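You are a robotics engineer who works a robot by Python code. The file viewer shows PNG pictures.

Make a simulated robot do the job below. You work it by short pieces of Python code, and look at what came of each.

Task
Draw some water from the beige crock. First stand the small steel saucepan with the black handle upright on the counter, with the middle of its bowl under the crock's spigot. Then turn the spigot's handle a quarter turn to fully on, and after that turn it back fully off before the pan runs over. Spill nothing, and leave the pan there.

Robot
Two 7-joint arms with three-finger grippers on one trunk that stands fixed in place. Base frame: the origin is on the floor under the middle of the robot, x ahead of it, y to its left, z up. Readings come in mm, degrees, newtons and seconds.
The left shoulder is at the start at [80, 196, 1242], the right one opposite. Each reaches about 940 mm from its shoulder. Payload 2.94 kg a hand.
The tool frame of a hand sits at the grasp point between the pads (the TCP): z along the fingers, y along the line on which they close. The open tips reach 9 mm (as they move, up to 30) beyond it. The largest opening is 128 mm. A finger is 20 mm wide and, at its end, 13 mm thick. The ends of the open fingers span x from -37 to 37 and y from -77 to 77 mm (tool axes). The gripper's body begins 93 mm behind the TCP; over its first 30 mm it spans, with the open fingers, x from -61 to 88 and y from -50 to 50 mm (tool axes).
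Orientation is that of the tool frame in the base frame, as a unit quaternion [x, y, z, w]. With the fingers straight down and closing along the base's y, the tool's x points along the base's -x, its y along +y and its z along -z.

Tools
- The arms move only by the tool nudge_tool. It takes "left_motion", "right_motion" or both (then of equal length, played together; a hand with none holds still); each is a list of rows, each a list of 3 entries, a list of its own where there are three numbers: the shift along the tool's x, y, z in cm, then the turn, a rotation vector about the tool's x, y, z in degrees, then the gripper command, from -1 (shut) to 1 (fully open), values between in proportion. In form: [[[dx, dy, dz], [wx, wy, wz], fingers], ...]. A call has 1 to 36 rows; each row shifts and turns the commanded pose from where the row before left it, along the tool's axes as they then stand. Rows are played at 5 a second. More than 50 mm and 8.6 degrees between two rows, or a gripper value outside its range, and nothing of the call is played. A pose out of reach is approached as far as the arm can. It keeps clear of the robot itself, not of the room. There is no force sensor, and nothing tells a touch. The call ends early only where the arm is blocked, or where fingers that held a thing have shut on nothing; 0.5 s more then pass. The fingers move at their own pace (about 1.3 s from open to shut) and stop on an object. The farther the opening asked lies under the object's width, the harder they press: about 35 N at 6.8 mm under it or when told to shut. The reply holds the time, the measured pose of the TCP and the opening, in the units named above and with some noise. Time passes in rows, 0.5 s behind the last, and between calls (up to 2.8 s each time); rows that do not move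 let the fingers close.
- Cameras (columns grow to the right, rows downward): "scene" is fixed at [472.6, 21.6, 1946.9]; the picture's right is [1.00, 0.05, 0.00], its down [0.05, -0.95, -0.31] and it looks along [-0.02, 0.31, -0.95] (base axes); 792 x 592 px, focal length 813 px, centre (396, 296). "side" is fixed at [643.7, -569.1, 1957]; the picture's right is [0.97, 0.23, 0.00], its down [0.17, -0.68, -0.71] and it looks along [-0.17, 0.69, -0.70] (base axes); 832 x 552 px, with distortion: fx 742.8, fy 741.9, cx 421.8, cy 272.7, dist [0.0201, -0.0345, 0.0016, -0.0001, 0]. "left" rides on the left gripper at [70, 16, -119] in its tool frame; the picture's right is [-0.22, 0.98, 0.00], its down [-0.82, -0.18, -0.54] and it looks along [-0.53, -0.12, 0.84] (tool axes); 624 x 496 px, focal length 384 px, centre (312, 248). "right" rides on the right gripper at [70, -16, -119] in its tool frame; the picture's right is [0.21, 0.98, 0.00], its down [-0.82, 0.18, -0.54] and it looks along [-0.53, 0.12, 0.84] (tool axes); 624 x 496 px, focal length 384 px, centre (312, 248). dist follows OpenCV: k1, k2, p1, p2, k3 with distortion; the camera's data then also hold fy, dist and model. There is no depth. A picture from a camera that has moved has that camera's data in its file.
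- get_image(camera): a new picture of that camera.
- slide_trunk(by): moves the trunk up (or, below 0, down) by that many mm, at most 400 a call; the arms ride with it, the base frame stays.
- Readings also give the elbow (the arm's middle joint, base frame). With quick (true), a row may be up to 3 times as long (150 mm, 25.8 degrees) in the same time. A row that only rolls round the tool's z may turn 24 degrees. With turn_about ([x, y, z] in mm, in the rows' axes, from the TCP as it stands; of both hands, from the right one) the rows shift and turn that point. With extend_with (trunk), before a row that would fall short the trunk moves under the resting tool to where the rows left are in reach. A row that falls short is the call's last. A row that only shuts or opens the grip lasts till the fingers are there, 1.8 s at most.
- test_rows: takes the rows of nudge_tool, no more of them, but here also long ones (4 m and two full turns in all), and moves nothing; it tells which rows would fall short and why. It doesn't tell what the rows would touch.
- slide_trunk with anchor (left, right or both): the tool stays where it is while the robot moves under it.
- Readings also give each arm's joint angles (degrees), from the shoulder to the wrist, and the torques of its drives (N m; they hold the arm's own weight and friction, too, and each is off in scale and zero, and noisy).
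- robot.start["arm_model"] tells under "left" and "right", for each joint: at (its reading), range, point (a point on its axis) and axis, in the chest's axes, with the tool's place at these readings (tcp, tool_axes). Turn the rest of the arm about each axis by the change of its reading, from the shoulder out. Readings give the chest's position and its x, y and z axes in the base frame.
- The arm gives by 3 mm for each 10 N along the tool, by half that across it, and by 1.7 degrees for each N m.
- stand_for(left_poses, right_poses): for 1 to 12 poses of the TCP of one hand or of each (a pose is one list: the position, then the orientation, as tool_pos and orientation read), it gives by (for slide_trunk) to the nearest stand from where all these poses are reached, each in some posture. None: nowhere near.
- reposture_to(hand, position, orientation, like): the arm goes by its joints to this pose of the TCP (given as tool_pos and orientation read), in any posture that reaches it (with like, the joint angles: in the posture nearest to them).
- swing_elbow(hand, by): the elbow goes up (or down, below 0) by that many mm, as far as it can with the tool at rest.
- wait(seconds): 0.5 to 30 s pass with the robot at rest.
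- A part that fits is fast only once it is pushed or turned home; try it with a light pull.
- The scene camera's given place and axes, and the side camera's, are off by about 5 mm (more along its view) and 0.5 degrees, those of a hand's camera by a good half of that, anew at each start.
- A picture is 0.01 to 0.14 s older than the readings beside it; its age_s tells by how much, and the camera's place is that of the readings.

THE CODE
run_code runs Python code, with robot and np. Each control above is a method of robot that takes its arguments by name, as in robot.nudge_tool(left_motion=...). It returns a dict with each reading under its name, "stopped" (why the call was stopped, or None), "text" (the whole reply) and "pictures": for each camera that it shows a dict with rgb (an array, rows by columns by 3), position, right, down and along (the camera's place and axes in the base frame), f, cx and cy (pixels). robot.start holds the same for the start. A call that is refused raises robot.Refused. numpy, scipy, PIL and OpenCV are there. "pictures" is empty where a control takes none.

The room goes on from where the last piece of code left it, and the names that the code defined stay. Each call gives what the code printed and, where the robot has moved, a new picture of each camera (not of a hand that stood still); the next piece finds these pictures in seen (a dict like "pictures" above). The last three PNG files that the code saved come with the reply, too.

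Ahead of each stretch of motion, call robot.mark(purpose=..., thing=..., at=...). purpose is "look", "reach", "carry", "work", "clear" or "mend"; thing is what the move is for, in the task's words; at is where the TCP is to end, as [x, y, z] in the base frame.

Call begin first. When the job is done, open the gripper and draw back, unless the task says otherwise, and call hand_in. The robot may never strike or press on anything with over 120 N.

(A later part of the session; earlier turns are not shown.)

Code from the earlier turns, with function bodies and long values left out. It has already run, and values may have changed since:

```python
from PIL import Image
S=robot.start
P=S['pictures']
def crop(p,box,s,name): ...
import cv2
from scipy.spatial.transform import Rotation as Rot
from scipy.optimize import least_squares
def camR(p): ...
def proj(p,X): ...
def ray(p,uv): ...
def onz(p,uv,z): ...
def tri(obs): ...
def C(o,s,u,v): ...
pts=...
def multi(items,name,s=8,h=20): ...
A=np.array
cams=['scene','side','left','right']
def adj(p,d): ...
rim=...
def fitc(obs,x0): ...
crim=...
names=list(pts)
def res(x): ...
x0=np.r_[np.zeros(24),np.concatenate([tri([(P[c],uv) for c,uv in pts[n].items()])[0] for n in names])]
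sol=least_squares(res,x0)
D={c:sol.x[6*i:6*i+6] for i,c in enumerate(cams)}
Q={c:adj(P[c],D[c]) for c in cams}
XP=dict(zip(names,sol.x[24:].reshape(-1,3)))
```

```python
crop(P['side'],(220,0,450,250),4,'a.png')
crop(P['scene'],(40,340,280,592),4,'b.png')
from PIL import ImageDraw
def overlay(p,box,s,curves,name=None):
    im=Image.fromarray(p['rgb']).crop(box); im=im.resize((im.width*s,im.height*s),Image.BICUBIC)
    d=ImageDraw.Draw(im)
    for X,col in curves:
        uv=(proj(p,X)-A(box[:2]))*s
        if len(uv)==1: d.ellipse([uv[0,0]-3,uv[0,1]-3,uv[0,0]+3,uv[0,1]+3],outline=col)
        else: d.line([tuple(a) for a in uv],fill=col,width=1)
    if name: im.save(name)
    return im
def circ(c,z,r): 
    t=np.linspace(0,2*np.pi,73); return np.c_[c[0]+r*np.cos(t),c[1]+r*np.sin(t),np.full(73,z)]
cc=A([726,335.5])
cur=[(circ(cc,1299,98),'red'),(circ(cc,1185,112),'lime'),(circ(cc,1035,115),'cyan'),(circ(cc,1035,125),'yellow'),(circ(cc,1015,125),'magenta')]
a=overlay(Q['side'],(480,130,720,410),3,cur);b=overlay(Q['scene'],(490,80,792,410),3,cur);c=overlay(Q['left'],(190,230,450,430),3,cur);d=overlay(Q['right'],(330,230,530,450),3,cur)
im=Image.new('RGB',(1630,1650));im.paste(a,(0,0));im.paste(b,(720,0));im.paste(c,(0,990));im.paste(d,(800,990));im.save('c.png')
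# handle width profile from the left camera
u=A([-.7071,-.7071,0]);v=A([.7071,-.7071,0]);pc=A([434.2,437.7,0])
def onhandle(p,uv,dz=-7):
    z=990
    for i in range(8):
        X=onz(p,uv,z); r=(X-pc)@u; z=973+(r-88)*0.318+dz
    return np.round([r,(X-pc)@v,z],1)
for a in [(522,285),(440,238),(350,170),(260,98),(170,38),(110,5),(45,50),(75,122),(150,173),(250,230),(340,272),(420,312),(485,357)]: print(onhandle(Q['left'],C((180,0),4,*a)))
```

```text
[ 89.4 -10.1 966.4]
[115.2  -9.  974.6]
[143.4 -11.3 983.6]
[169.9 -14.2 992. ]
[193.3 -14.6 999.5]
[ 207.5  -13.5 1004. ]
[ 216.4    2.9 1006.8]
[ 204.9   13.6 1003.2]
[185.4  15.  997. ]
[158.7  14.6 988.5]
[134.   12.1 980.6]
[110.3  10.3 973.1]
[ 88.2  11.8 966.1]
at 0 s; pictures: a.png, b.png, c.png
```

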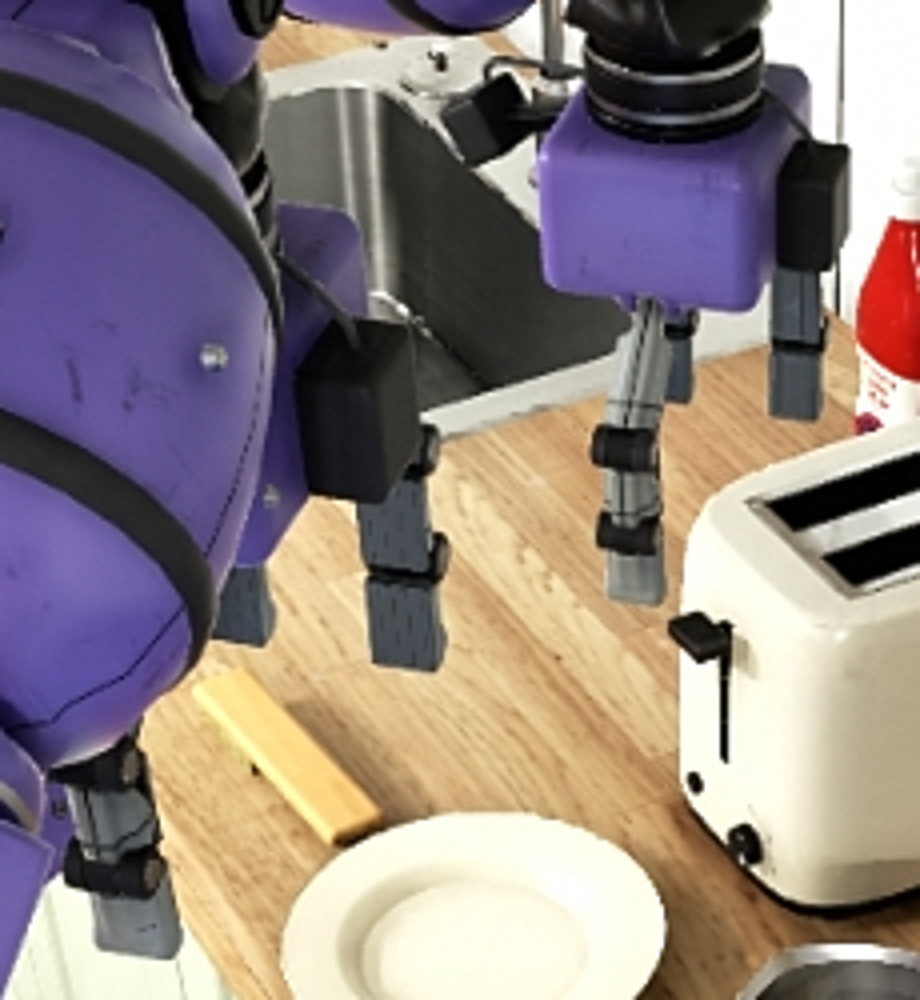

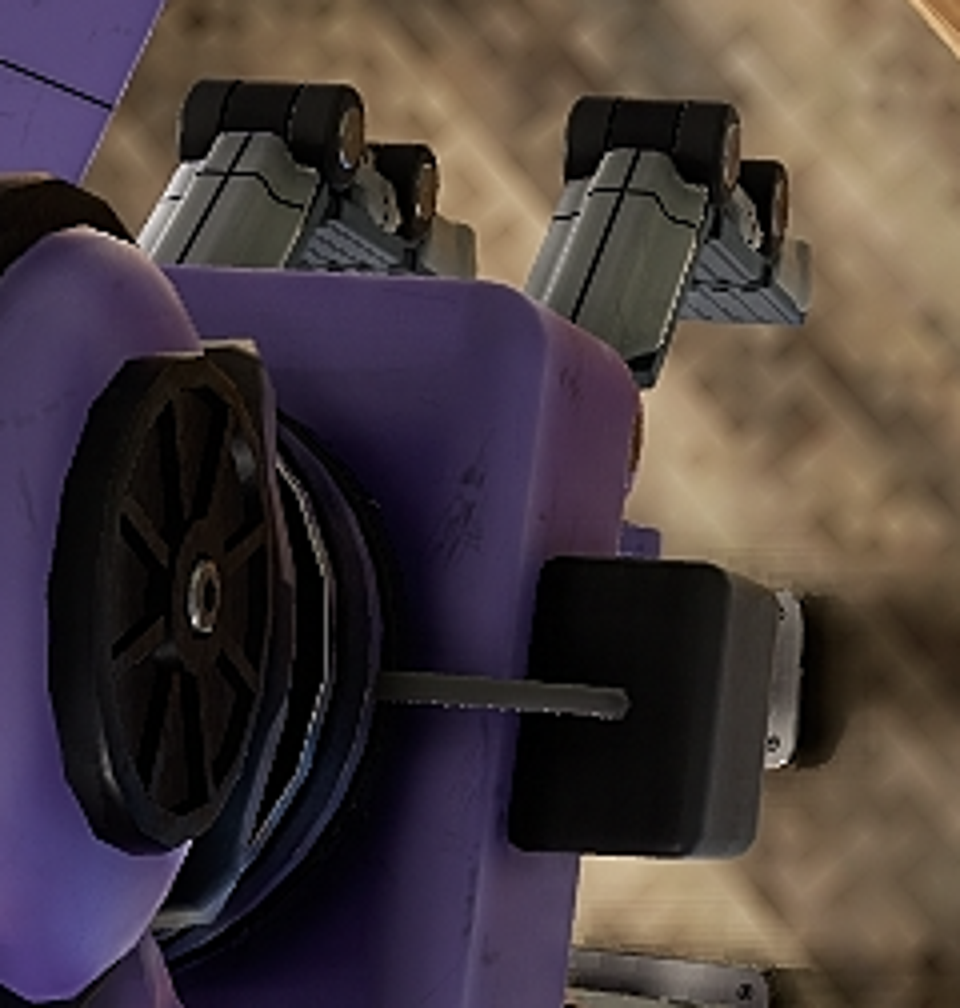

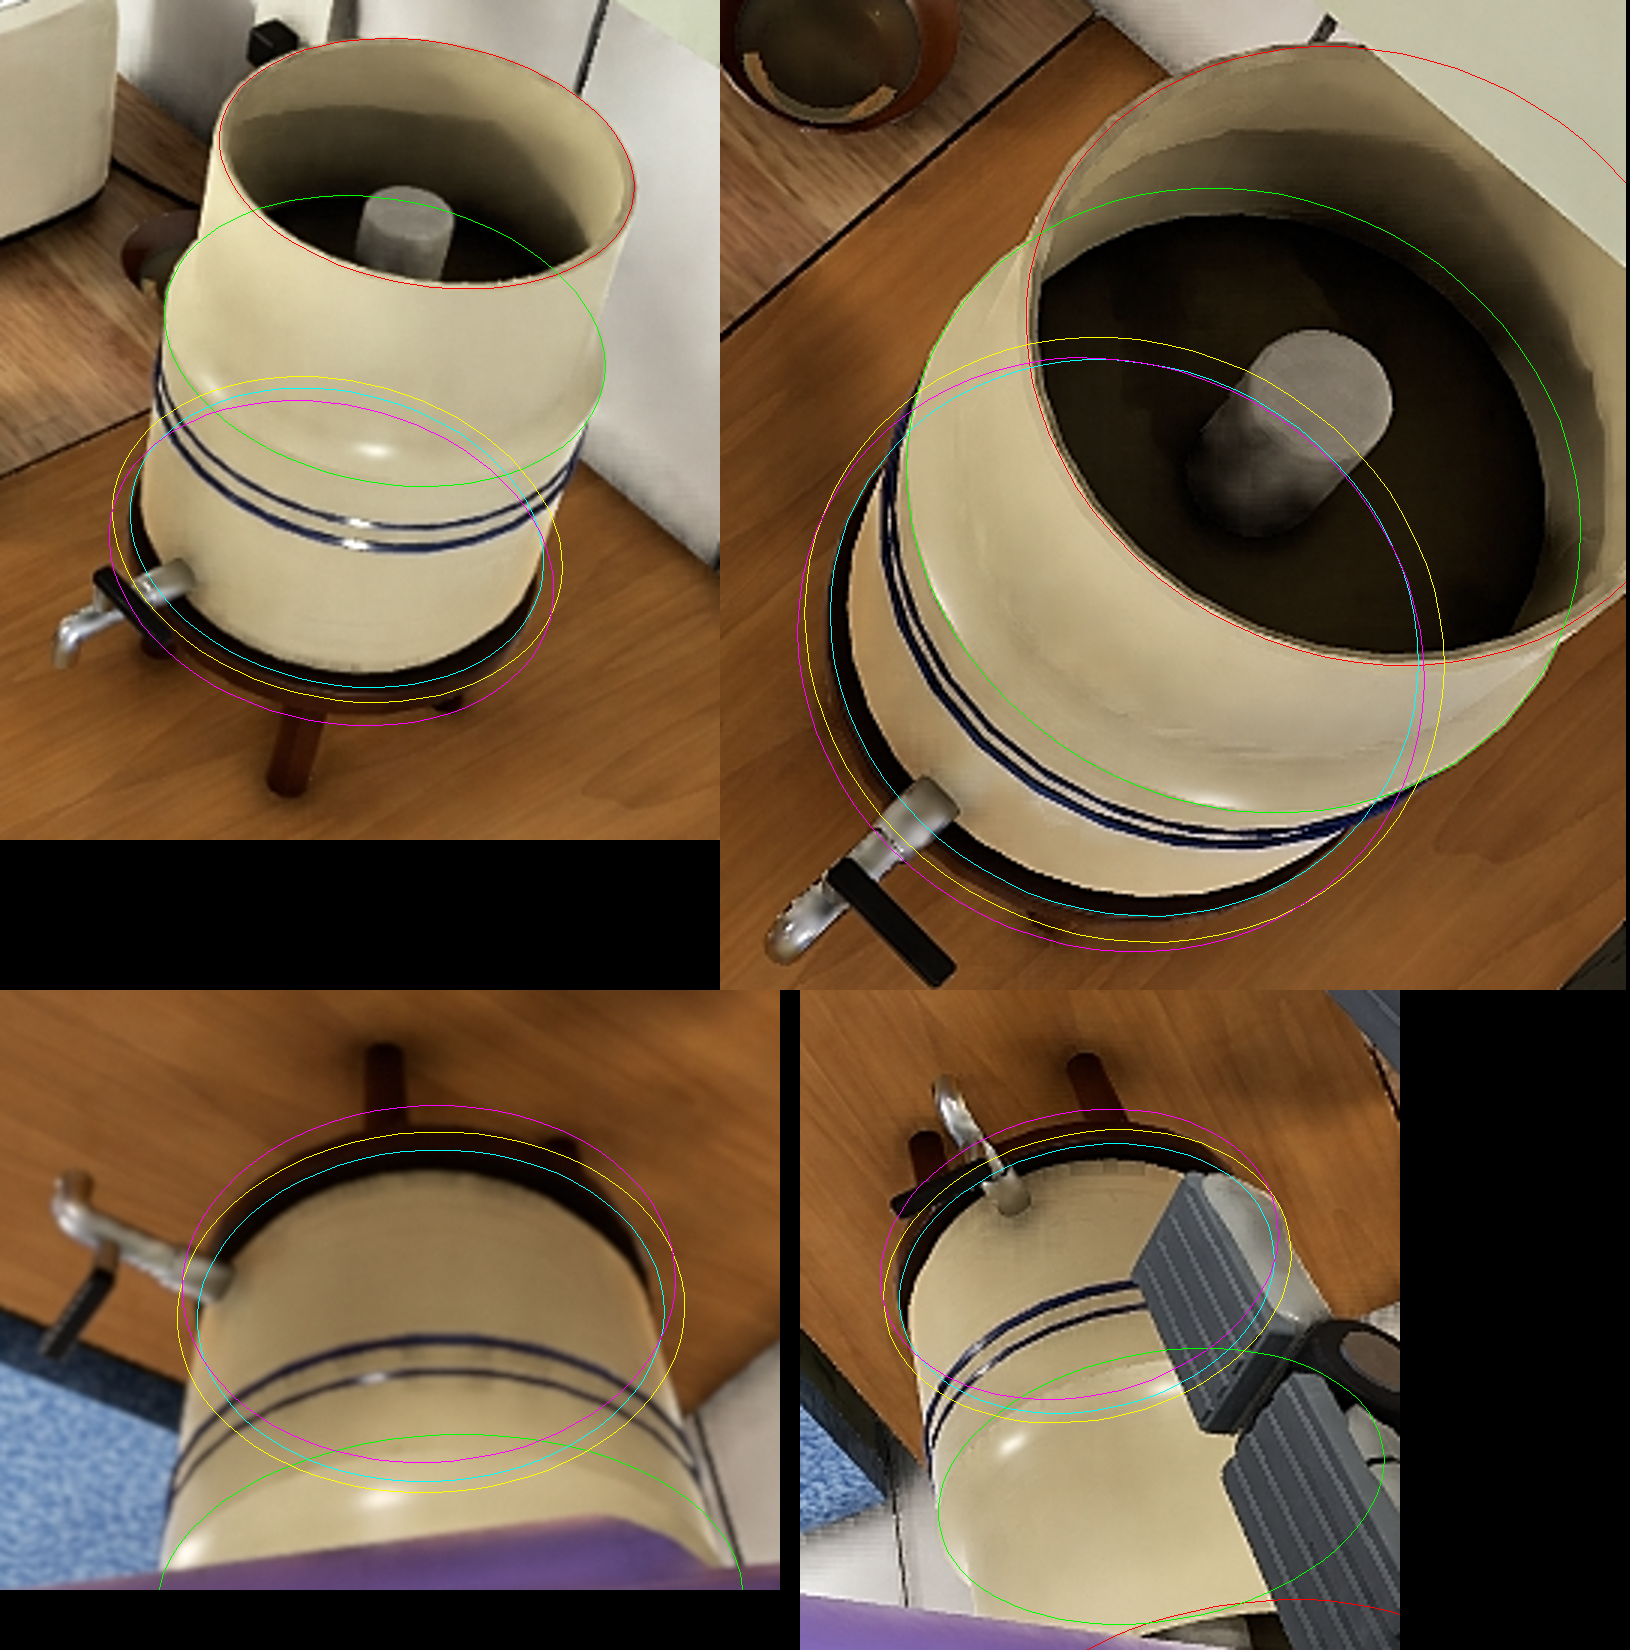

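```python
def pose(r,h): return A(r[h+'_tool_pos'],float),Rot.from_quat(r[h+'_orientation']).as_matrix()
pL,RL=pose(S,'left'); pR,RR=pose(S,'right')
for nm,a,b in[('box bot',(358,65),(428.8,67)),('body bot +x',(322,98),(408.5,77.5)),('body bot -x',(222,94),(357,72)),('thumb tip',(300,200),(386,150.5))]:
    X,e=tri([(Q['scene'],A(a)),(Q['side'],A(b))]); print(nm,RL.T@(X-pL),e)
def ontool(p,uv,pp,Rr,ax,val):
    o=Rr.T@(p['position']-pp); d=Rr.T@ray(p,uv); return o+d*(val-o[ax])/d[ax]
for uv,y in[((143,168),-64),((145,217),-64),((103,205),-64),((106,260),-64),((523,173),64),((498,222),64),((572,211),64),((541,264),64),((459,292),64),((441,324),64),((466,377),64)]:
    print(uv,ontool(Q['right'],uv,pR,RR,1,y))
def ori(yaw,ty=0,tx=0):
    # tool x at azimuth yaw, fingers down; ty>0 leans the wrist toward +x(tool), tx>0 leans it toward +y(tool)
    a=np.radians(yaw); x=A([np.cos(a),np.sin(a),0]); z=A([0,0,-1.]); M=np.c_[x,np.cross(z,x),z]
    return M@Rot.from_euler('X',tx,degrees=True).as_matrix()@Rot.from_euler('Y',-ty,degrees=True).as_matrix()
print(-ori(225,10,0)[:,2],-ori(315,0,10)[:,2])
def torows(p,Rr,path):
    rows=[]
    for q,Rq,g in path:
        rows.append([(Rr.T@(q-p)/10).tolist(),Rot.from_matrix(Rr.T@Rq).as_rotvec(degrees=True).tolist(),float(g)]); p,Rr=q,Rq
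    return rows
G=lambda w: w/64-1
stem=A([608.8,217.2,0]); spout=A([592.4,200.3,0]); Z=A([0,0,1.])
dirv=lambda a:A([np.cos(np.radians(a)),np.sin(np.radians(a)),0])
g0=pc+128*u+985*Z
path=[(g0+90*Z,ori(225,-9),0),(g0,ori(225,-9),0),(g0+22*Z,ori(225,-9),0),(spout+128*u+1007*Z,ori(225,-9),0),(spout+128*u+985*Z,ori(225,-9),0),(spout+128*u+1100*Z,ori(225,-9),0),
(stem+21*v+1150*Z+15*u,ori(315,8,18),0),(stem+21*v+1105*Z,ori(315,8,18),0),(stem+21*dirv(270)+1105*Z,ori(270,8,18),0),(stem+21*u+1105*Z,ori(225,8,18),0)]
print(robot.test_rows(left_motion=torows(pL,RL,path))['text'])
def box(c,ax,ay,hx,hy,z0,z1):
    cs=[c+ax*i*hx+ay*j*hy for i,j in[(1,1),(1,-1),(-1,-1),(-1,1),(1,1)]]
    return [(A([k+z1*Z for k in cs]),'red'),(A([k+z0*Z for k in cs]),'yellow')]
cur=box(stem+21.5*v,v,u,27,5.5,1084,1092.5)+[(circ(stem,1070,4.5),'cyan'),(circ(spout,1036,6.5),'lime'),(A([spout+1061*Z,spout+1061*Z-85*u]),'lime')]
def four(QQ,cur,name):
    bx={'scene':(490,325,580,415),'side':(480,295,570,385),'left':(190,275,280,365),'right':(345,240,435,330)}
    im=Image.new('RGB',(1440,1440))
    for i,c in enumerate(cams): im.paste(overlay(QQ[c],bx[c],8,cur),(720*(i%2),720*(i//2)))
    im.save(name)
four(Q,cur,'a.png')
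```

```text
box bot [ -57.48  -12.82 -105.99] [[2.3, -0.6], [-1.2, 0.1]]
body bot +x [-33.1  -38.06 -99.95] [[3.5, -0.8], [-1.9, 0.1]]
body bot -x [ 42.27 -37.77 -98.35] [[2.5, -0.4], [-1.3, -0.1]]
thumb tip [ -7.52 -74.15   4.21] [[2.5, -0.5], [-1.4, -0.0]]
(143, 168) [ 10.12 -64.     9.58]
(145, 217) [-10.27 -64.    10.49]
(103, 205) [ 10.86 -64.   -21.01]
(106, 260) [ -7.71 -64.   -22.09]
(523, 173) [38.08 64.    4.25]
(498, 222) [19.18 64.    3.38]
(572, 211) [ 38.44  64.   -24.52]
(541, 264) [ 21.04  64.   -25.74]
(459, 292) [-14.67  64.     3.89]
(441, 324) [-33.4   64.     4.28]
(466, 377) [-31.36  64.   -25.51]
[-0.12 -0.12  0.98] [-0.12 -0.12  0.98]
left hand would fall short: row 7, 8, 9 (row 7: the arm would meet the robot's body; short by 63.0 mm and 41.0 degrees; another posture of the arm reaches the last pose; with extend_with the robot looks for a place from which the rows are in reach)
at 0 s; pictures: scene, side, a.png
```

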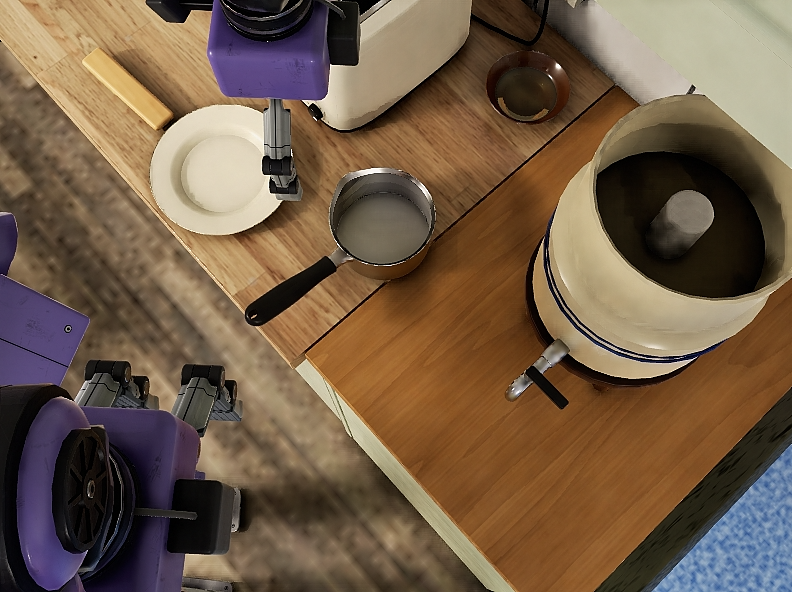

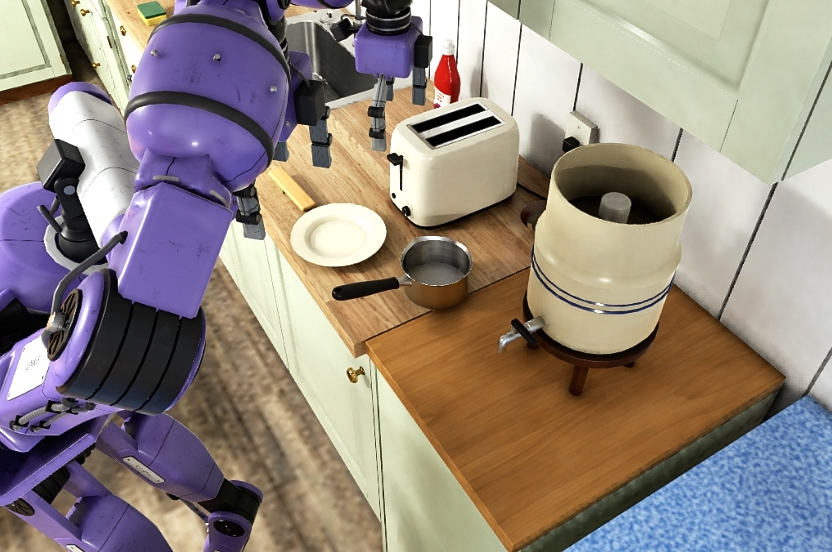

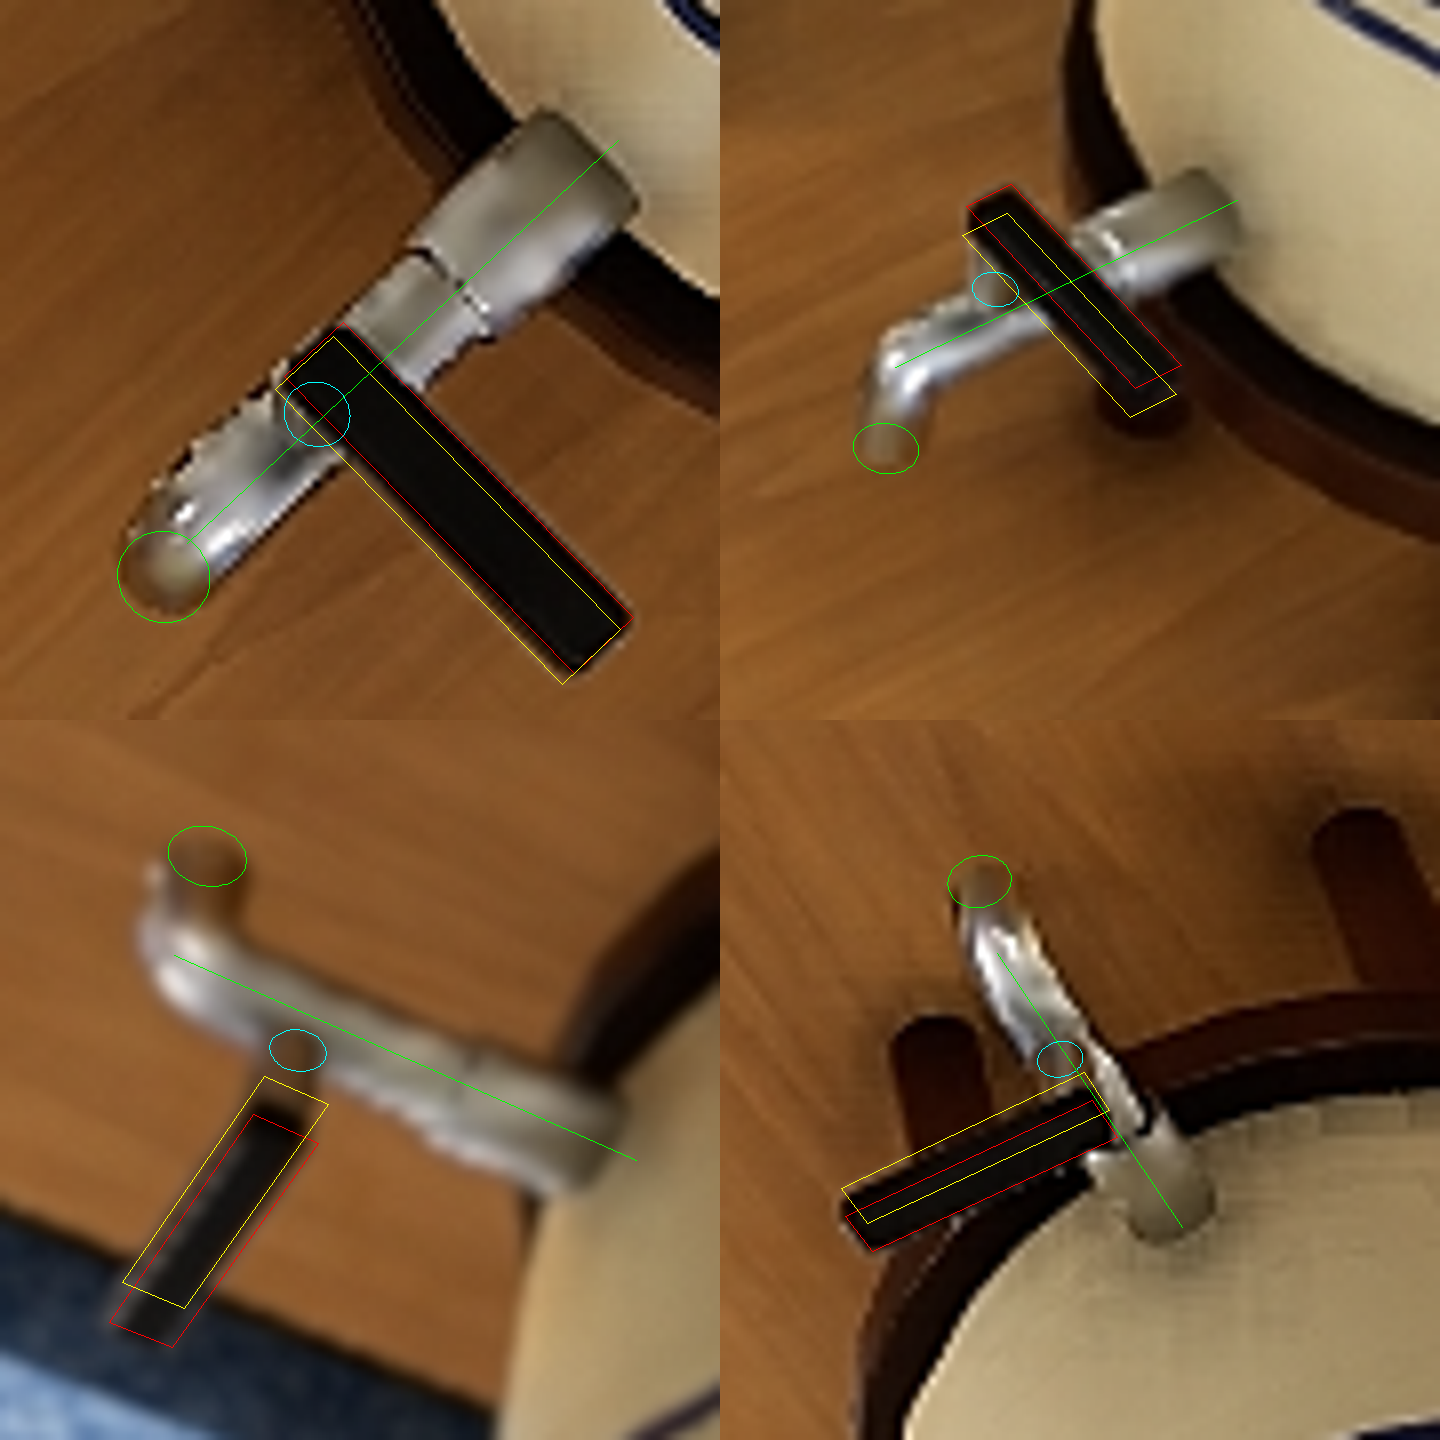

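```python
def tst(h,p,Rr,path):
    try: return robot.test_rows(**{h+'_motion':torows(p,Rr,path)})['text']
    except robot.Refused as e: return 'REF '+str(e)
pre=stem+21*v+1170*Z+25*u
for name,y0,ty,tx in[('ccw315',315,8,18),('cw-45',-45,8,18),('135',135,-8,-18)]:
    path=[(pR+(pre-pR)*s,ori(180+(y0-180)*s,ty*s,tx*s),0) for s in np.linspace(0,1,7)[1:]]
    path+=[(stem+21*dirv(315-a)+1105*Z,ori(y0-a,ty,tx),0) for a in (0,30,60,90,60,30,0)]
    print(name,tst('right',pR,RR,path))
AM=S['arm_model']
def fk(h,q,r=S):
    m=AM[h]; Rr=np.eye(3); t=np.zeros(3); js=[]
    for i in range(7):
        pt=A(m['point'][i]); js.append(Rr@pt+t)
        Ri=Rot.from_rotvec(A(m['axis'][i])*np.radians(q[i]-m['at'][i])).as_matrix()
        t=t+Rr@(pt-Ri@pt); Rr=Rr@Ri
    Cx=A(r['chest axes']).T; c0=A(r['chest position'])
    return Cx@(Rr@A(m['tcp'])+t)+c0, Cx@Rr@A(m['tool_axes']).T, A(js)@Cx.T+c0
print(fk('right',S['right_joint angles']))
def track(h,q,path,r=S):
    q=A(q,float); rg=A(AM[h]['range']); out=[]
    for p,Rr,g in path:
        def f(x):
            a,b,_=fk(h,x,r); return np.r_[a-p,Rot.from_matrix(Rr.T@b).as_rotvec(degrees=True)*3,(x-q)*0.02]
        s=least_squares(f,np.clip(q,rg[:,0]+.01,rg[:,1]-.01),bounds=(rg[:,0],rg[:,1])); q=s.x
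        print(np.round(q),np.round(np.linalg.norm(s.fun[:6]),1),np.round(fk(h,q,r)[2][3]))
    return q
for name,y0,ty,tx in[('ccw315',315,8,18),('cw-45',-45,8,18),('135',135,-8,-18)]:
    path=[(pR+(pre-pR)*s,ori(180+(y0-180)*s,ty*s,tx*s),0) for s in np.linspace(0,1,7)[1:]]
    path+=[(stem+21*dirv(315-a)+1105*Z,ori(y0-a,ty,tx),0) for a in (0,30,60,90)]
    print(name); track('right',S['right_joint angles'],path)
```

```text
ccw315 right hand would fall short: row 4, 5, 6, 7, 8, 9, 10, 11, 12, 13 (row 4: the arm would meet the robot's body; short by 55.0 mm and 18.0 degrees; another posture of the arm reaches the last pose; with extend_with the robot looks for a place from which the rows are in reach)
cw-45 right hand would fall short: row 8, 9, 10, 11, 12, 13 (row 8: the arm would meet the robot's body; short by 8.0 mm and 22.0 degrees; another posture of the arm reaches the last pose; with extend_with the robot looks for a place from which the rows are in reach)
135 right hand would fall short: row 7, 8, 9, 10, 11, 12, 13 (row 7: the arm would meet the robot's body; short by 22.0 mm and 0.0 degrees; another posture of the arm reaches the last pose; with extend_with the robot looks for a place from which the rows are in reach)
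(array([ 336.45,   34.42, 1437.07]), array([[-1.,  0., -0.],
       [ 0.,  1., -0.],
       [ 0., -0., -1.]]), array([[  60.01, -125.5 , 1241.16],
       [  84.85, -186.5 , 1272.63],
       [ 162.61, -218.33, 1342.37],
       [ 342.89, -264.69, 1519.13],
       [ 355.94, -173.82, 1583.25],
       [ 336.47,   34.57, 1675.06],
       [ 336.44,   34.54, 1620.02]]))
ccw315
[ 146.   44.  -60.   94.  -53.  114. -108.] 0.0 [ 375. -237. 1488.]
[ 140.   40.  -60.   93.  -64.  112. -133.] 0.0 [ 399. -218. 1457.]
[ 135.   38.  -61.   93.  -74.  107. -158.] 0.0 [ 417. -209. 1425.]
[ 124.   34.  -54.   97.  -90.  106. -172.] 28.7 [ 442. -200. 1358.]
[ 167.   38. -123.  113.  -90.   32. -172.] 79.9 [ 312. -185. 1559.]
[ 164.   20. -147.   80. -164.  -42. -118.] 20.9 [ 326.  -84. 1527.]
[ 158.   15. -147.   76. -164.  -38. -119.] 17.8 [ 353.  -61. 1486.]
[ 163.   15. -147.   87. -164.  -24.  -90.] 34.3 [ 330.  -58. 1511.]
[ 167.   13. -147.   93. -164.  -17.  -60.] 58.5 [ 309.  -45. 1524.]
[ 169.   11. -147.   93. -164.  -19.  -28.] 84.4 [ 294.  -28. 1528.]
cw-45
[154.  47. -73.  92. -46. 108. -55.] 0.0 [ 345. -244. 1522.]
[154.  42. -85.  85. -44. 103. -27.] 0.0 [ 354. -216. 1517.]
[152.  38. -94.  78. -40.  96.   2.] 0.0 [ 368. -192. 1504.]
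[ 150.   36. -102.   74.  -36.   85.   30.] 0.0 [ 380. -182. 1488.]
[ 150.   35. -111.   75.  -33.   69.   61.] 0.0 [ 383. -175. 1484.]
[ 154.   29. -123.   77.  -29.   50.   94.] 0.0 [ 373. -140. 1492.]
[ 147.   24. -124.   73.  -31.   46.   93.] 0.0 [ 395. -115. 1452.]
[ 159.   16. -137.   80.  -23.   36.  125.] 0.0 [ 347.  -64. 1495.]
[ 166.    5. -147.   79.  -14.   38.  153.] 0.0 [ 298.    2. 1502.]
[ 164.    3. -147.   71.  -10.   50.  172.] 32.3 [ 306.   13. 1485.]
135
[147.  49. -64.  94. -48. 107. -82.] 0.0 [ 364. -262. 1496.]
[143.  47. -68.  93. -54. 100. -79.] 0.0 [ 383. -257. 1472.]
[139.  45. -71.  91. -59.  93. -76.] 0.0 [ 400. -248. 1448.]
[135.  42. -74.  88. -64.  86. -72.] 0.0 [ 415. -235. 1423.]
[131.  39. -77.  83. -69.  80. -69.] 0.0 [ 428. -219. 1397.]
[128.  34. -80.  77. -74.  73. -66.] 0.0 [ 439. -197. 1370.]
[124.  30. -82.  73. -77.  68. -67.] 0.0 [ 447. -176. 1334.]
[128.  30. -88.  80. -84.  67. -27.] 0.0 [ 441. -171. 1361.]
[133.  26. -92.  80. -87.  73.   7.] 0.0 [ 431. -136. 1382.]
[136.  18. -95.  72. -83.  81.  35.] 0.0 [ 419.  -87. 1386.]
at 0 s; pictures: scene, side
```

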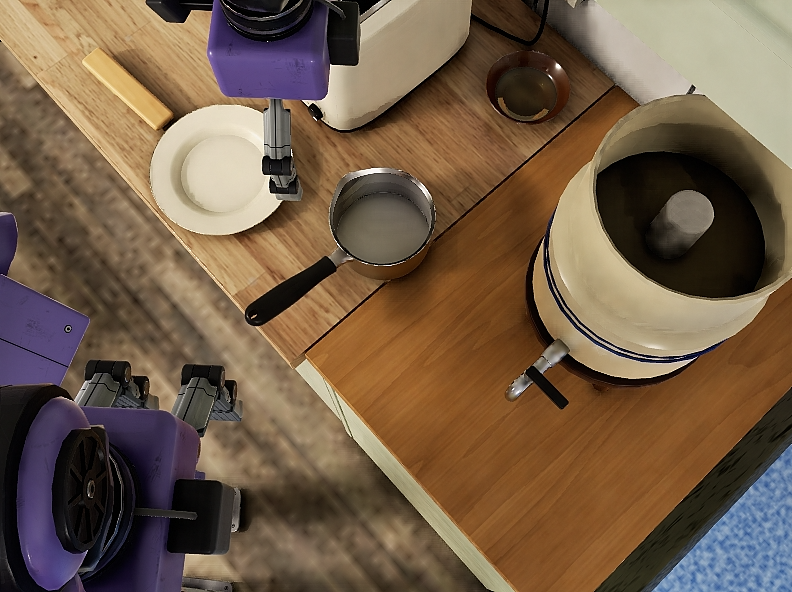

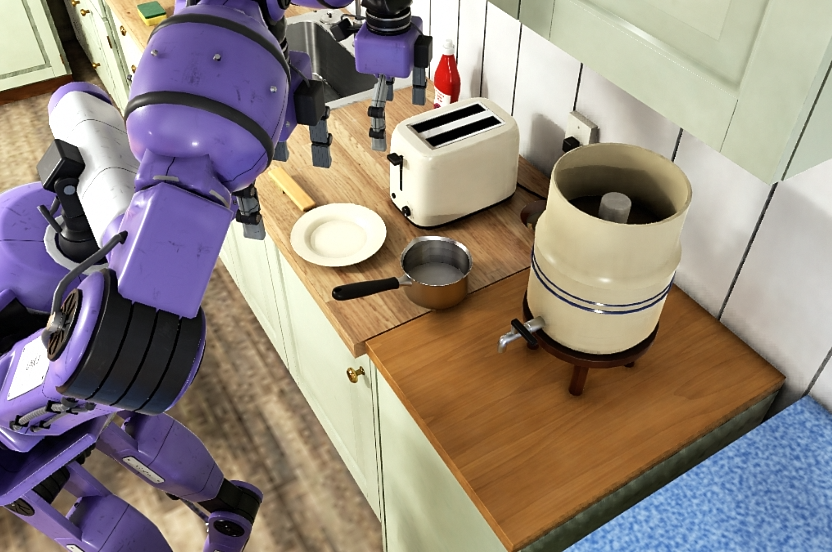

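```python
base=[(g0+90*Z,ori(225,-9),0),(g0,ori(225,-9),0),(spout+128*u+1007*Z,ori(225,-9),0),(spout+128*u+1100*Z,ori(225,-9),0)]
qL=track('left',S['left_joint angles'],base)
for y0,ty,tx in[(315,8,18),(315,8,10),(315,5,5),(135,-8,-18),(135,-8,-10)]:
    path=[(stem+21*v+1150*Z+15*u,ori(y0,ty,tx),0)]+[(stem+21*dirv(315-a)+1105*Z,ori(y0-a,ty,tx),0) for a in (0,30,60,90,60,30,0)]
    print(y0,ty,tx,tst('left',pL,RL,base+path))
    if abs(tx)==18: track('left',qL,path[:5])
for y0,ty,tx in[(135,-8,-10),(135,-12,-8),(135,-20,-10),(135,-30,-10),(-45,12,8),(-45,30,10)]:
    path=[(pR+(pre-pR)*s,ori(180+(y0-180)*s,ty*s,tx*s),0) for s in np.linspace(0,1,7)[1:]]
    path+=[(stem+21*dirv(315-a)+1105*Z,ori(y0-a,ty,tx),0) for a in (0,30,60,90,60,30,0)]
    print(y0,ty,tx,tst('right',pR,RR,path))
```

```text
[ 41. 134. -31. 131. 129. -62.  66.] 0.0 [  94.  477. 1474.]
[ 33. 121. -31. 131. 111. -57.  76.] 0.0 [ 129.  517. 1407.]
[ 85.  63. -53. 112.  93. -94. 112.] 0.0 [ 363.  428. 1202.]
[  93.   64.  -48.  111.  102. -102.  114.] 0.0 [ 372.  422. 1246.]
315 8 18 left hand would fall short: row 5, 6, 7, 12 (row 5: the arm would meet the robot's body; short by 65.0 mm and 42.0 degrees; the last pose is in reach with the trunk moved by 50.0 mm; with extend_with the robot looks for a place from which the rows are in reach)
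[ 104.   60.  -54.   90.   79. -115.  172.] 47.8 [ 397.  385. 1283.]
[  93.   58.  -46.   92.   70. -115.  172.] 40.7 [ 394.  390. 1228.]
[  90.   62.  -45.  106.   69. -110.  162.] 0.0 [ 376.  415. 1228.]
[  86.   69.  -41.  112.   73. -100.  134.] 0.0 [ 344.  452. 1231.]
[ 80.  74. -36. 112.  81. -90. 101.] 0.0 [ 313.  479. 1232.]
315 8 10 left hand would fall short: row 5, 6, 7, 12 (row 5: the arm would meet the robot's body; short by 66.0 mm and 42.0 degrees; the last pose is in reach with the trunk moved by 50.0 mm; with extend_with the robot looks for a place from which the rows are in reach)
315 5 5 left hand would fall short: row 5, 6, 7, 12 (row 5: the arm would meet the robot's body; short by 55.0 mm and 34.0 degrees; the last pose is in reach with the trunk moved by 50.0 mm; with extend_with the robot looks for a place from which the rows are in reach)
135 -8 -18 left hand would fall short: row 5, 6, 7, 8, 9, 10, 11, 12 (row 5: the arm would meet the robot's body; short by 115.0 mm and 72.0 degrees; the last pose is in reach with the trunk moved by 50.0 mm; with extend_with the robot looks for a place from which the rows are in reach)
[ 109.   62.  -64.   96.   82. -112.   12.] 0.0 [ 393.  387. 1310.]
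[ 105.   62.  -65.   96.   79. -108.   11.] 0.0 [ 392.  393. 1290.]
[103.  69. -64. 106.  78. -99. -14.] 0.0 [ 367.  426. 1293.]
[100.  76. -61. 112.  80. -88. -44.] 0.0 [ 333.  460. 1296.]
[ 95.  82. -58. 113.  88. -79. -78.] 0.0 [ 301.  486. 1296.]
135 -8 -10 left hand would fall short: row 5, 6, 7, 8, 9, 10, 11, 12 (row 5: the arm would meet the robot's body; short by 106.0 mm and 66.0 degrees; the last pose is in reach with the trunk moved by 50.0 mm; with extend_with the robot looks for a place from which the rows are in reach)
135 -8 -10 right hand would fall short: row 7, 8, 9, 10, 11, 12, 13 (row 7: the arm would meet the robot's body; short by 56.0 mm and 0.0 degrees; another posture of the arm reaches the last pose; with extend_with the robot looks for a place from which the rows are in reach)
135 -12 -8 right hand would fall short: row 6, 7, 8, 9, 10, 11, 12, 13 (row 6: the arm would meet the robot's body; short by 11.0 mm and 1.0 degrees; another posture of the arm reaches the last pose; with extend_with the robot looks for a place from which the rows are in reach)
135 -20 -10 right hand would fall short: row 6, 7, 8, 9, 10, 11, 12, 13 (row 6: the arm would meet the robot's body; short by 45.0 mm and 5.0 degrees; another posture of the arm reaches the last pose; with extend_with the robot looks for a place from which the rows are in reach)
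135 -30 -10 right hand would fall short: row 5, 6, 7, 8, 9, 10, 11, 12, 13 (row 5: the arm would meet the robot's body; short by 23.0 mm and 3.0 degrees; another posture of the arm reaches the last pose; with extend_with the robot looks for a place from which the rows are in reach)
-45 12 8 right hand would fall short: row 7, 8, 9, 10, 11, 12, 13 (row 7: the arm would meet the robot's body; short by 57.0 mm and 0.0 degrees; another posture of the arm reaches the last pose; with extend_with the robot looks for a place from which the rows are in reach)
-45 30 10 right hand would fall short: row 5, 6, 7, 8, 9, 10, 11, 12, 13 (row 5: the arm would meet the robot's body; short by 21.0 mm and 11.0 degrees; another posture of the arm reaches the last pose; with extend_with the robot looks for a place from which the rows are in reach)
at 0 s; pictures: scene, side
```

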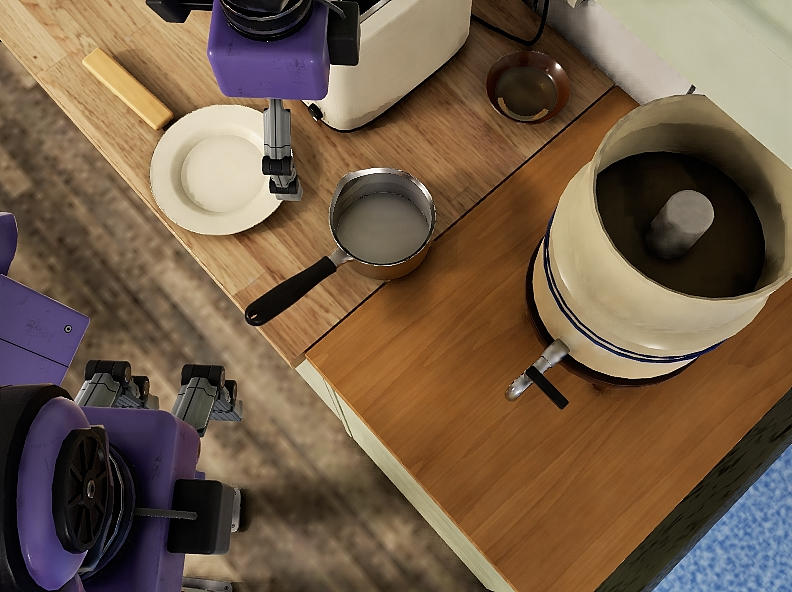

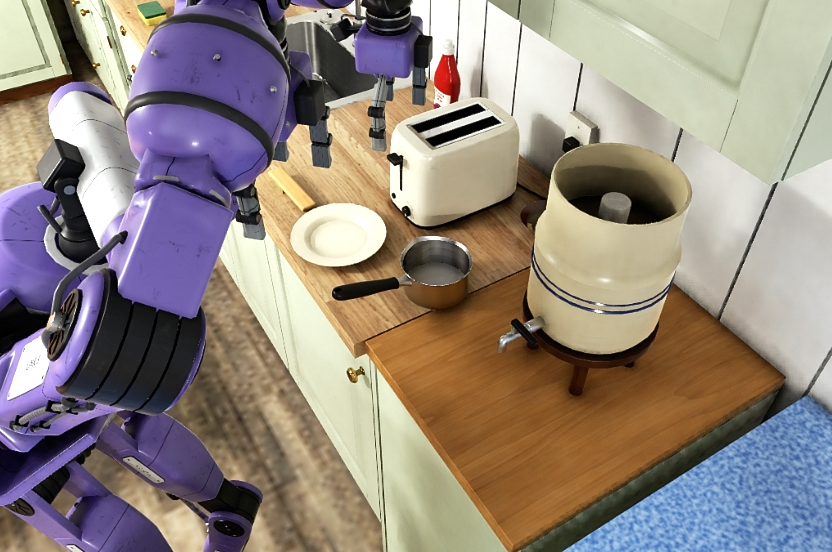

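```python
def tst2(lp,rp,L=None,Rg=None):
    L=L or (pL,RL); Rg=Rg or (pR,RR)
    n=max(len(lp),len(rp)); lp=lp+[lp[-1]]*(n-len(lp)); rp=rp+[rp[-1]]*(n-len(rp))
    try: return robot.test_rows(left_motion=torows(*L,lp),right_motion=torows(*Rg,rp))['text']
    except robot.Refused as e: return 'REF '+str(e)
for y0,ty,tx in[(315,8,18),(315,8,10),(135,-8,-18)]:
    path=[(stem+21*v+1150*Z+15*u,ori(y0,ty,tx),0)]+[(stem+21*dirv(315-a)+1105*Z,ori(y0-a,ty,tx),0) for a in (0,30,60,90,60,30,0)]
    print('L',y0,ty,tx,tst2(base+path,[(A([330,-250,1350.]),RR,1)]))
    print(robot.stand_for(left_poses=[list(p)+list(Rot.from_matrix(M).as_quat()) for p,M,g in base+path[:5]])['text'])
for y0,ty,tx in[(135,-8,-18),(135,-20,-10),(-45,8,18)]:
    path=[(pR+(pre-pR)*s,ori(180+(y0-180)*s,ty*s,tx*s),0) for s in np.linspace(0,1,7)[1:]]
    path+=[(stem+21*dirv(315-a)+1105*Z,ori(y0-a,ty,tx),0) for a in (0,30,60,90,60,30,0)]
    print('R',y0,ty,tx,tst2([(A([250,500,1200.]),RL,1)],path))
    print(robot.stand_for(right_poses=[list(p)+list(Rot.from_matrix(M).as_quat()) for p,M,g in path[5:10]])['text'])
```

```text
L 315 8 18 left hand would fall short: row 5, 6, 7, 12 (row 5: the arm would meet the robot's body; short by 65.0 mm and 42.0 degrees; the last pose is in reach with the trunk moved by 50.0 mm; with extend_with the robot looks for a place from which the rows are in reach)
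by: None
L 315 8 10 left hand would fall short: row 5, 6, 7, 12 (row 5: the arm would meet the robot's body; short by 66.0 mm and 42.0 degrees; the last pose is in reach with the trunk moved by 50.0 mm; with extend_with the robot looks for a place from which the rows are in reach)
by: None
L 135 -8 -18 left hand would fall short: row 5, 6, 7, 8, 9, 10, 11, 12 (row 5: the arm would meet the robot's body; short by 115.0 mm and 72.0 degrees; the last pose is in reach with the trunk moved by 50.0 mm; with extend_with the robot looks for a place from which the rows are in reach)
by: None
R 135 -8 -18 left hand would fall short: row 1, 2, 3, 4, 5, 6, 7, 8, 9, 10, 11, 12, 13 (row 1: the arm would meet the robot's body; short by 41.0 mm and 0.0 degrees; another posture of the arm reaches the last pose; with extend_with the robot looks for a place from which the rows are in reach)
right hand would fall short: row 7, 8, 9, 10, 11, 12, 13 (row 7: the arm would meet the robot's body; short by 33.0 mm and 0.0 degrees; another posture of the arm reaches the last pose; with extend_with the robot looks for a place from which the rows are in reach)
by: 0.0
R 135 -20 -10 left hand would fall short: row 1, 2, 3, 4, 5, 6, 7, 8, 9, 10, 11, 12, 13 (row 1: the arm would meet the robot's body; short by 41.0 mm and 0.0 degrees; another posture of the arm reaches the last pose; with extend_with the robot looks for a place from which the rows are in reach)
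right hand would fall short: row 6, 7, 8, 9, 10, 11, 12, 13 (row 6: the arm would meet the robot's body; short by 34.0 mm and 4.0 degrees; another posture of the arm reaches the last pose; with extend_with the robot looks for a place from which the rows are in reach)
by: 0.0
R -45 8 18 left hand would fall short: row 1, 2, 3, 4, 5, 6, 7, 8, 9, 10, 11, 12, 13 (row 1: the arm would meet the robot's body; short by 41.0 mm and 0.0 degrees; another posture of the arm reaches the last pose; with extend_with the robot looks for a place from which the rows are in reach)
right hand would fall short: row 8, 9, 10, 11, 12, 13 (row 8: the arm would meet the robot's body; short by 8.0 mm and 22.0 degrees; another posture of the arm reaches the last pose; with extend_with the robot looks for a place from which the rows are in reach)
by: 0.0
at 0 s; pictures: scene, side
```

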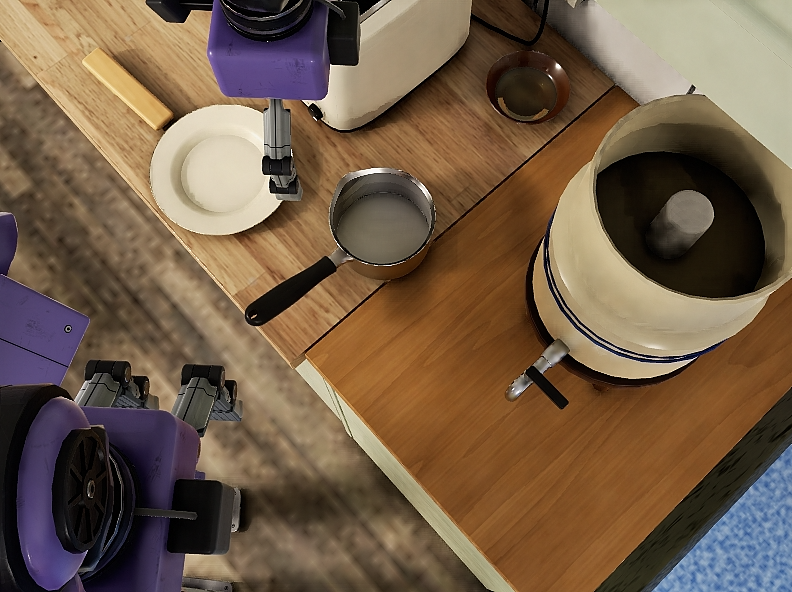

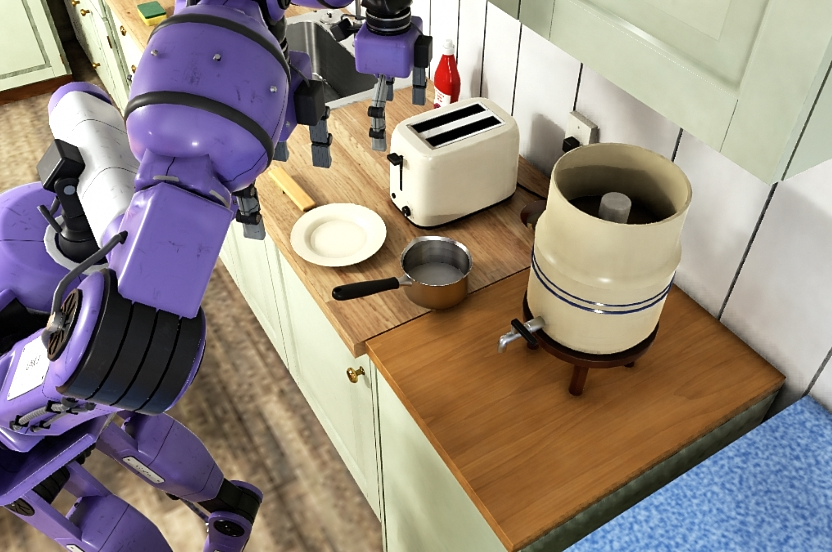

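```python
from scipy.spatial.transform import Slerp
CMD={'left':(pL.copy(),RL.copy()),'right':(pR.copy(),RR.copy())}
def ease(n): 
    t=np.arange(1,n+1)/n; return 0.35*t+0.65*(3*t**2-2*t**3)
def line(a,b,n,g,s=None):
    sl=Slerp([0,1],Rot.from_matrix([a[1],b[1]]))
    return [(a[0]+(b[0]-a[0])*k,sl(min(1,k)).as_matrix(),g) for k in (ease(n) if s is None else s)]
def report(r,h):
    p,M=pose(r,h); print('t',r['t'],'stop',r['stopped'],h,p,'err',p-CMD[h][0],Rot.from_matrix(M@CMD[h][1].T).as_rotvec(degrees=True),'w',r[h+'_gripper_width'],'\n q',r[h+'_joint angles'],'tau',r[h+'_joint torques'],'elbow',r[h+'_elbow'],'chest',r['chest position'])
def go(h,path):
    global last
    r=robot.nudge_tool(**{h+'_motion':torows(*CMD[h],path)}); CMD[h]=(path[-1][0],path[-1][1]); last=r; report(r,h); return r
Rg=ori(224.8,-9); g0=pc+128*dirv(224.8)+989*Z
pre0=g0-Rg[:,2]*65
g1=spout+128*dirv(180)+988*Z; Rg1=ori(180,-9)
path=line(CMD['left'],(pre0,Rg),10,G(58))
full=path+[(g0,Rg,0),(g0+22*Z,Rg,0),(g1+22*Z,Rg1,0),(g1,Rg1,0),(g1+80*Z,Rg1,0)]
t=tst('left',*CMD['left'],full); print(t)
if 'fall short' not in t:
    robot.mark(purpose='reach',thing="the saucepan's black handle",at=g0.tolist())
    r=go('left',path)
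```

```text
every row is in reach
t 2.5 stop None left [ 349.2  357.1 1053.1] err [-1.39  2.43 -0.1 ] [0.23 0.04 0.13] w 58.0 
 q [47.3, 126.7, -37.1, 129.7, 121.1, -64.7, 69.9] tau [8.32, 16.21, 7.21, -4.08, 0.23, -0.05, -0.1] elbow [98.7, 505.5, 1436.9] chest [42.5, -0.4, 1248.7]
at 2 s; pictures: scene, left, side
```

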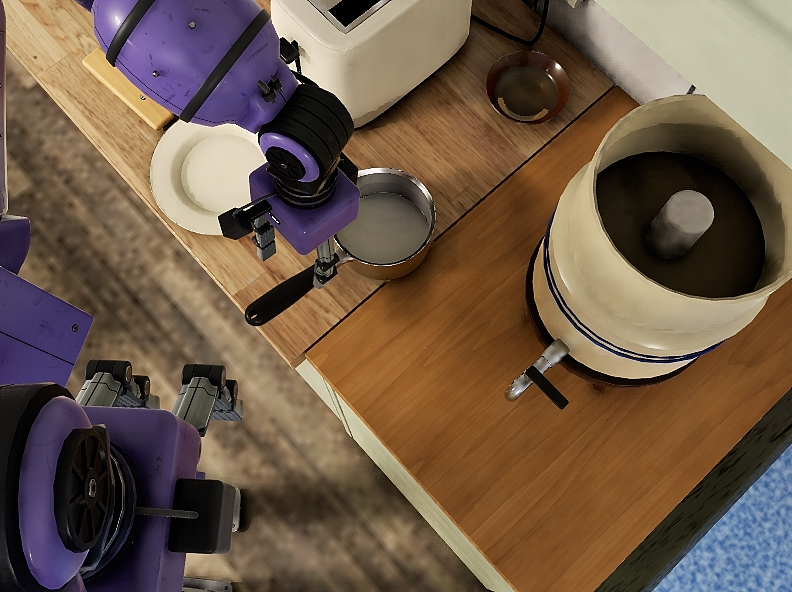

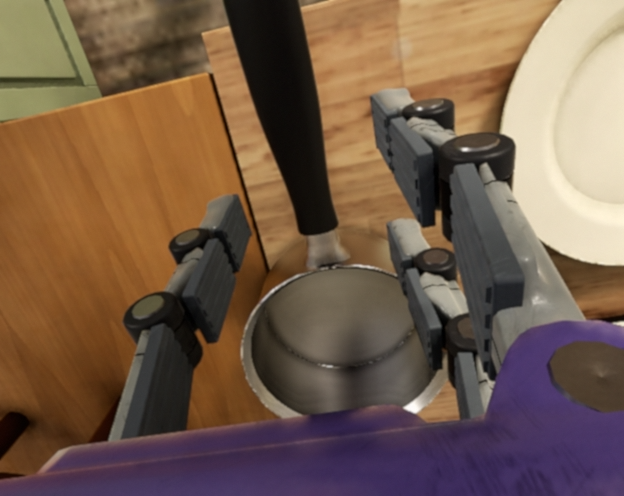

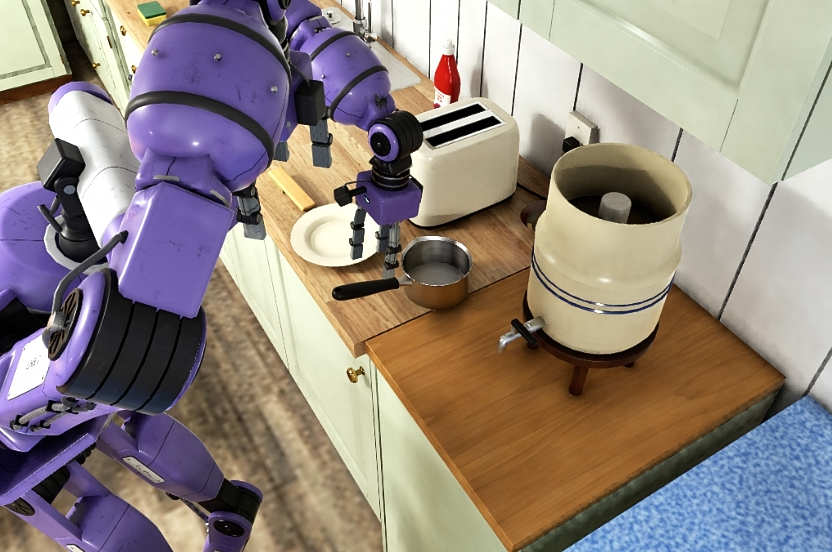

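```python
def cal(pics,r=None):
    o={}
    for c,p in pics.items():
        if c in('scene','side'): o[c]=adj(p,D[c])
        else:
            Rd=camR(p)@camR(P[c]).T; o[c]=adj(p,np.r_[Rd@D[c][:3],Rd@D[c][3:]])
    return o
Q1=cal(seen); p1,R1=pose(r,'left')
print(R1.T@(seen['left']['position']-p1))
prof=[(89,11),(112,9.7),(140,11.8),(165,14.4),(190,14.8),(206,13.5)]
ud=dirv(224.8); vd=dirv(314.8)
hs=lambda s:A([pc+ud*a+vd*w*s+Z*(966+(a-88)*.318) for a,w in prof])
cur=[(circ(pc,981.7,68.6),'red'),(hs(1),'lime'),(hs(-1),'lime'),(XP['corner'],'cyan'),(XP['bcorner'],'cyan'),(circ(pc,912,62),'yellow')]
for x,y in[(0,-29),(27,29),(-27,29)]:
    cur.append((A([p1+R1@A([x+i*10,y,z]) for i,z in[(1,28),(-1,28),(-1,-2),(1,-2),(1,28)]]),'magenta'))
overlay(Q1['left'],(130,0,530,430),3,cur,'a.png')
```

```text
[  69.73   16.13 -118.01]
at 2 s; pictures: a.png
```

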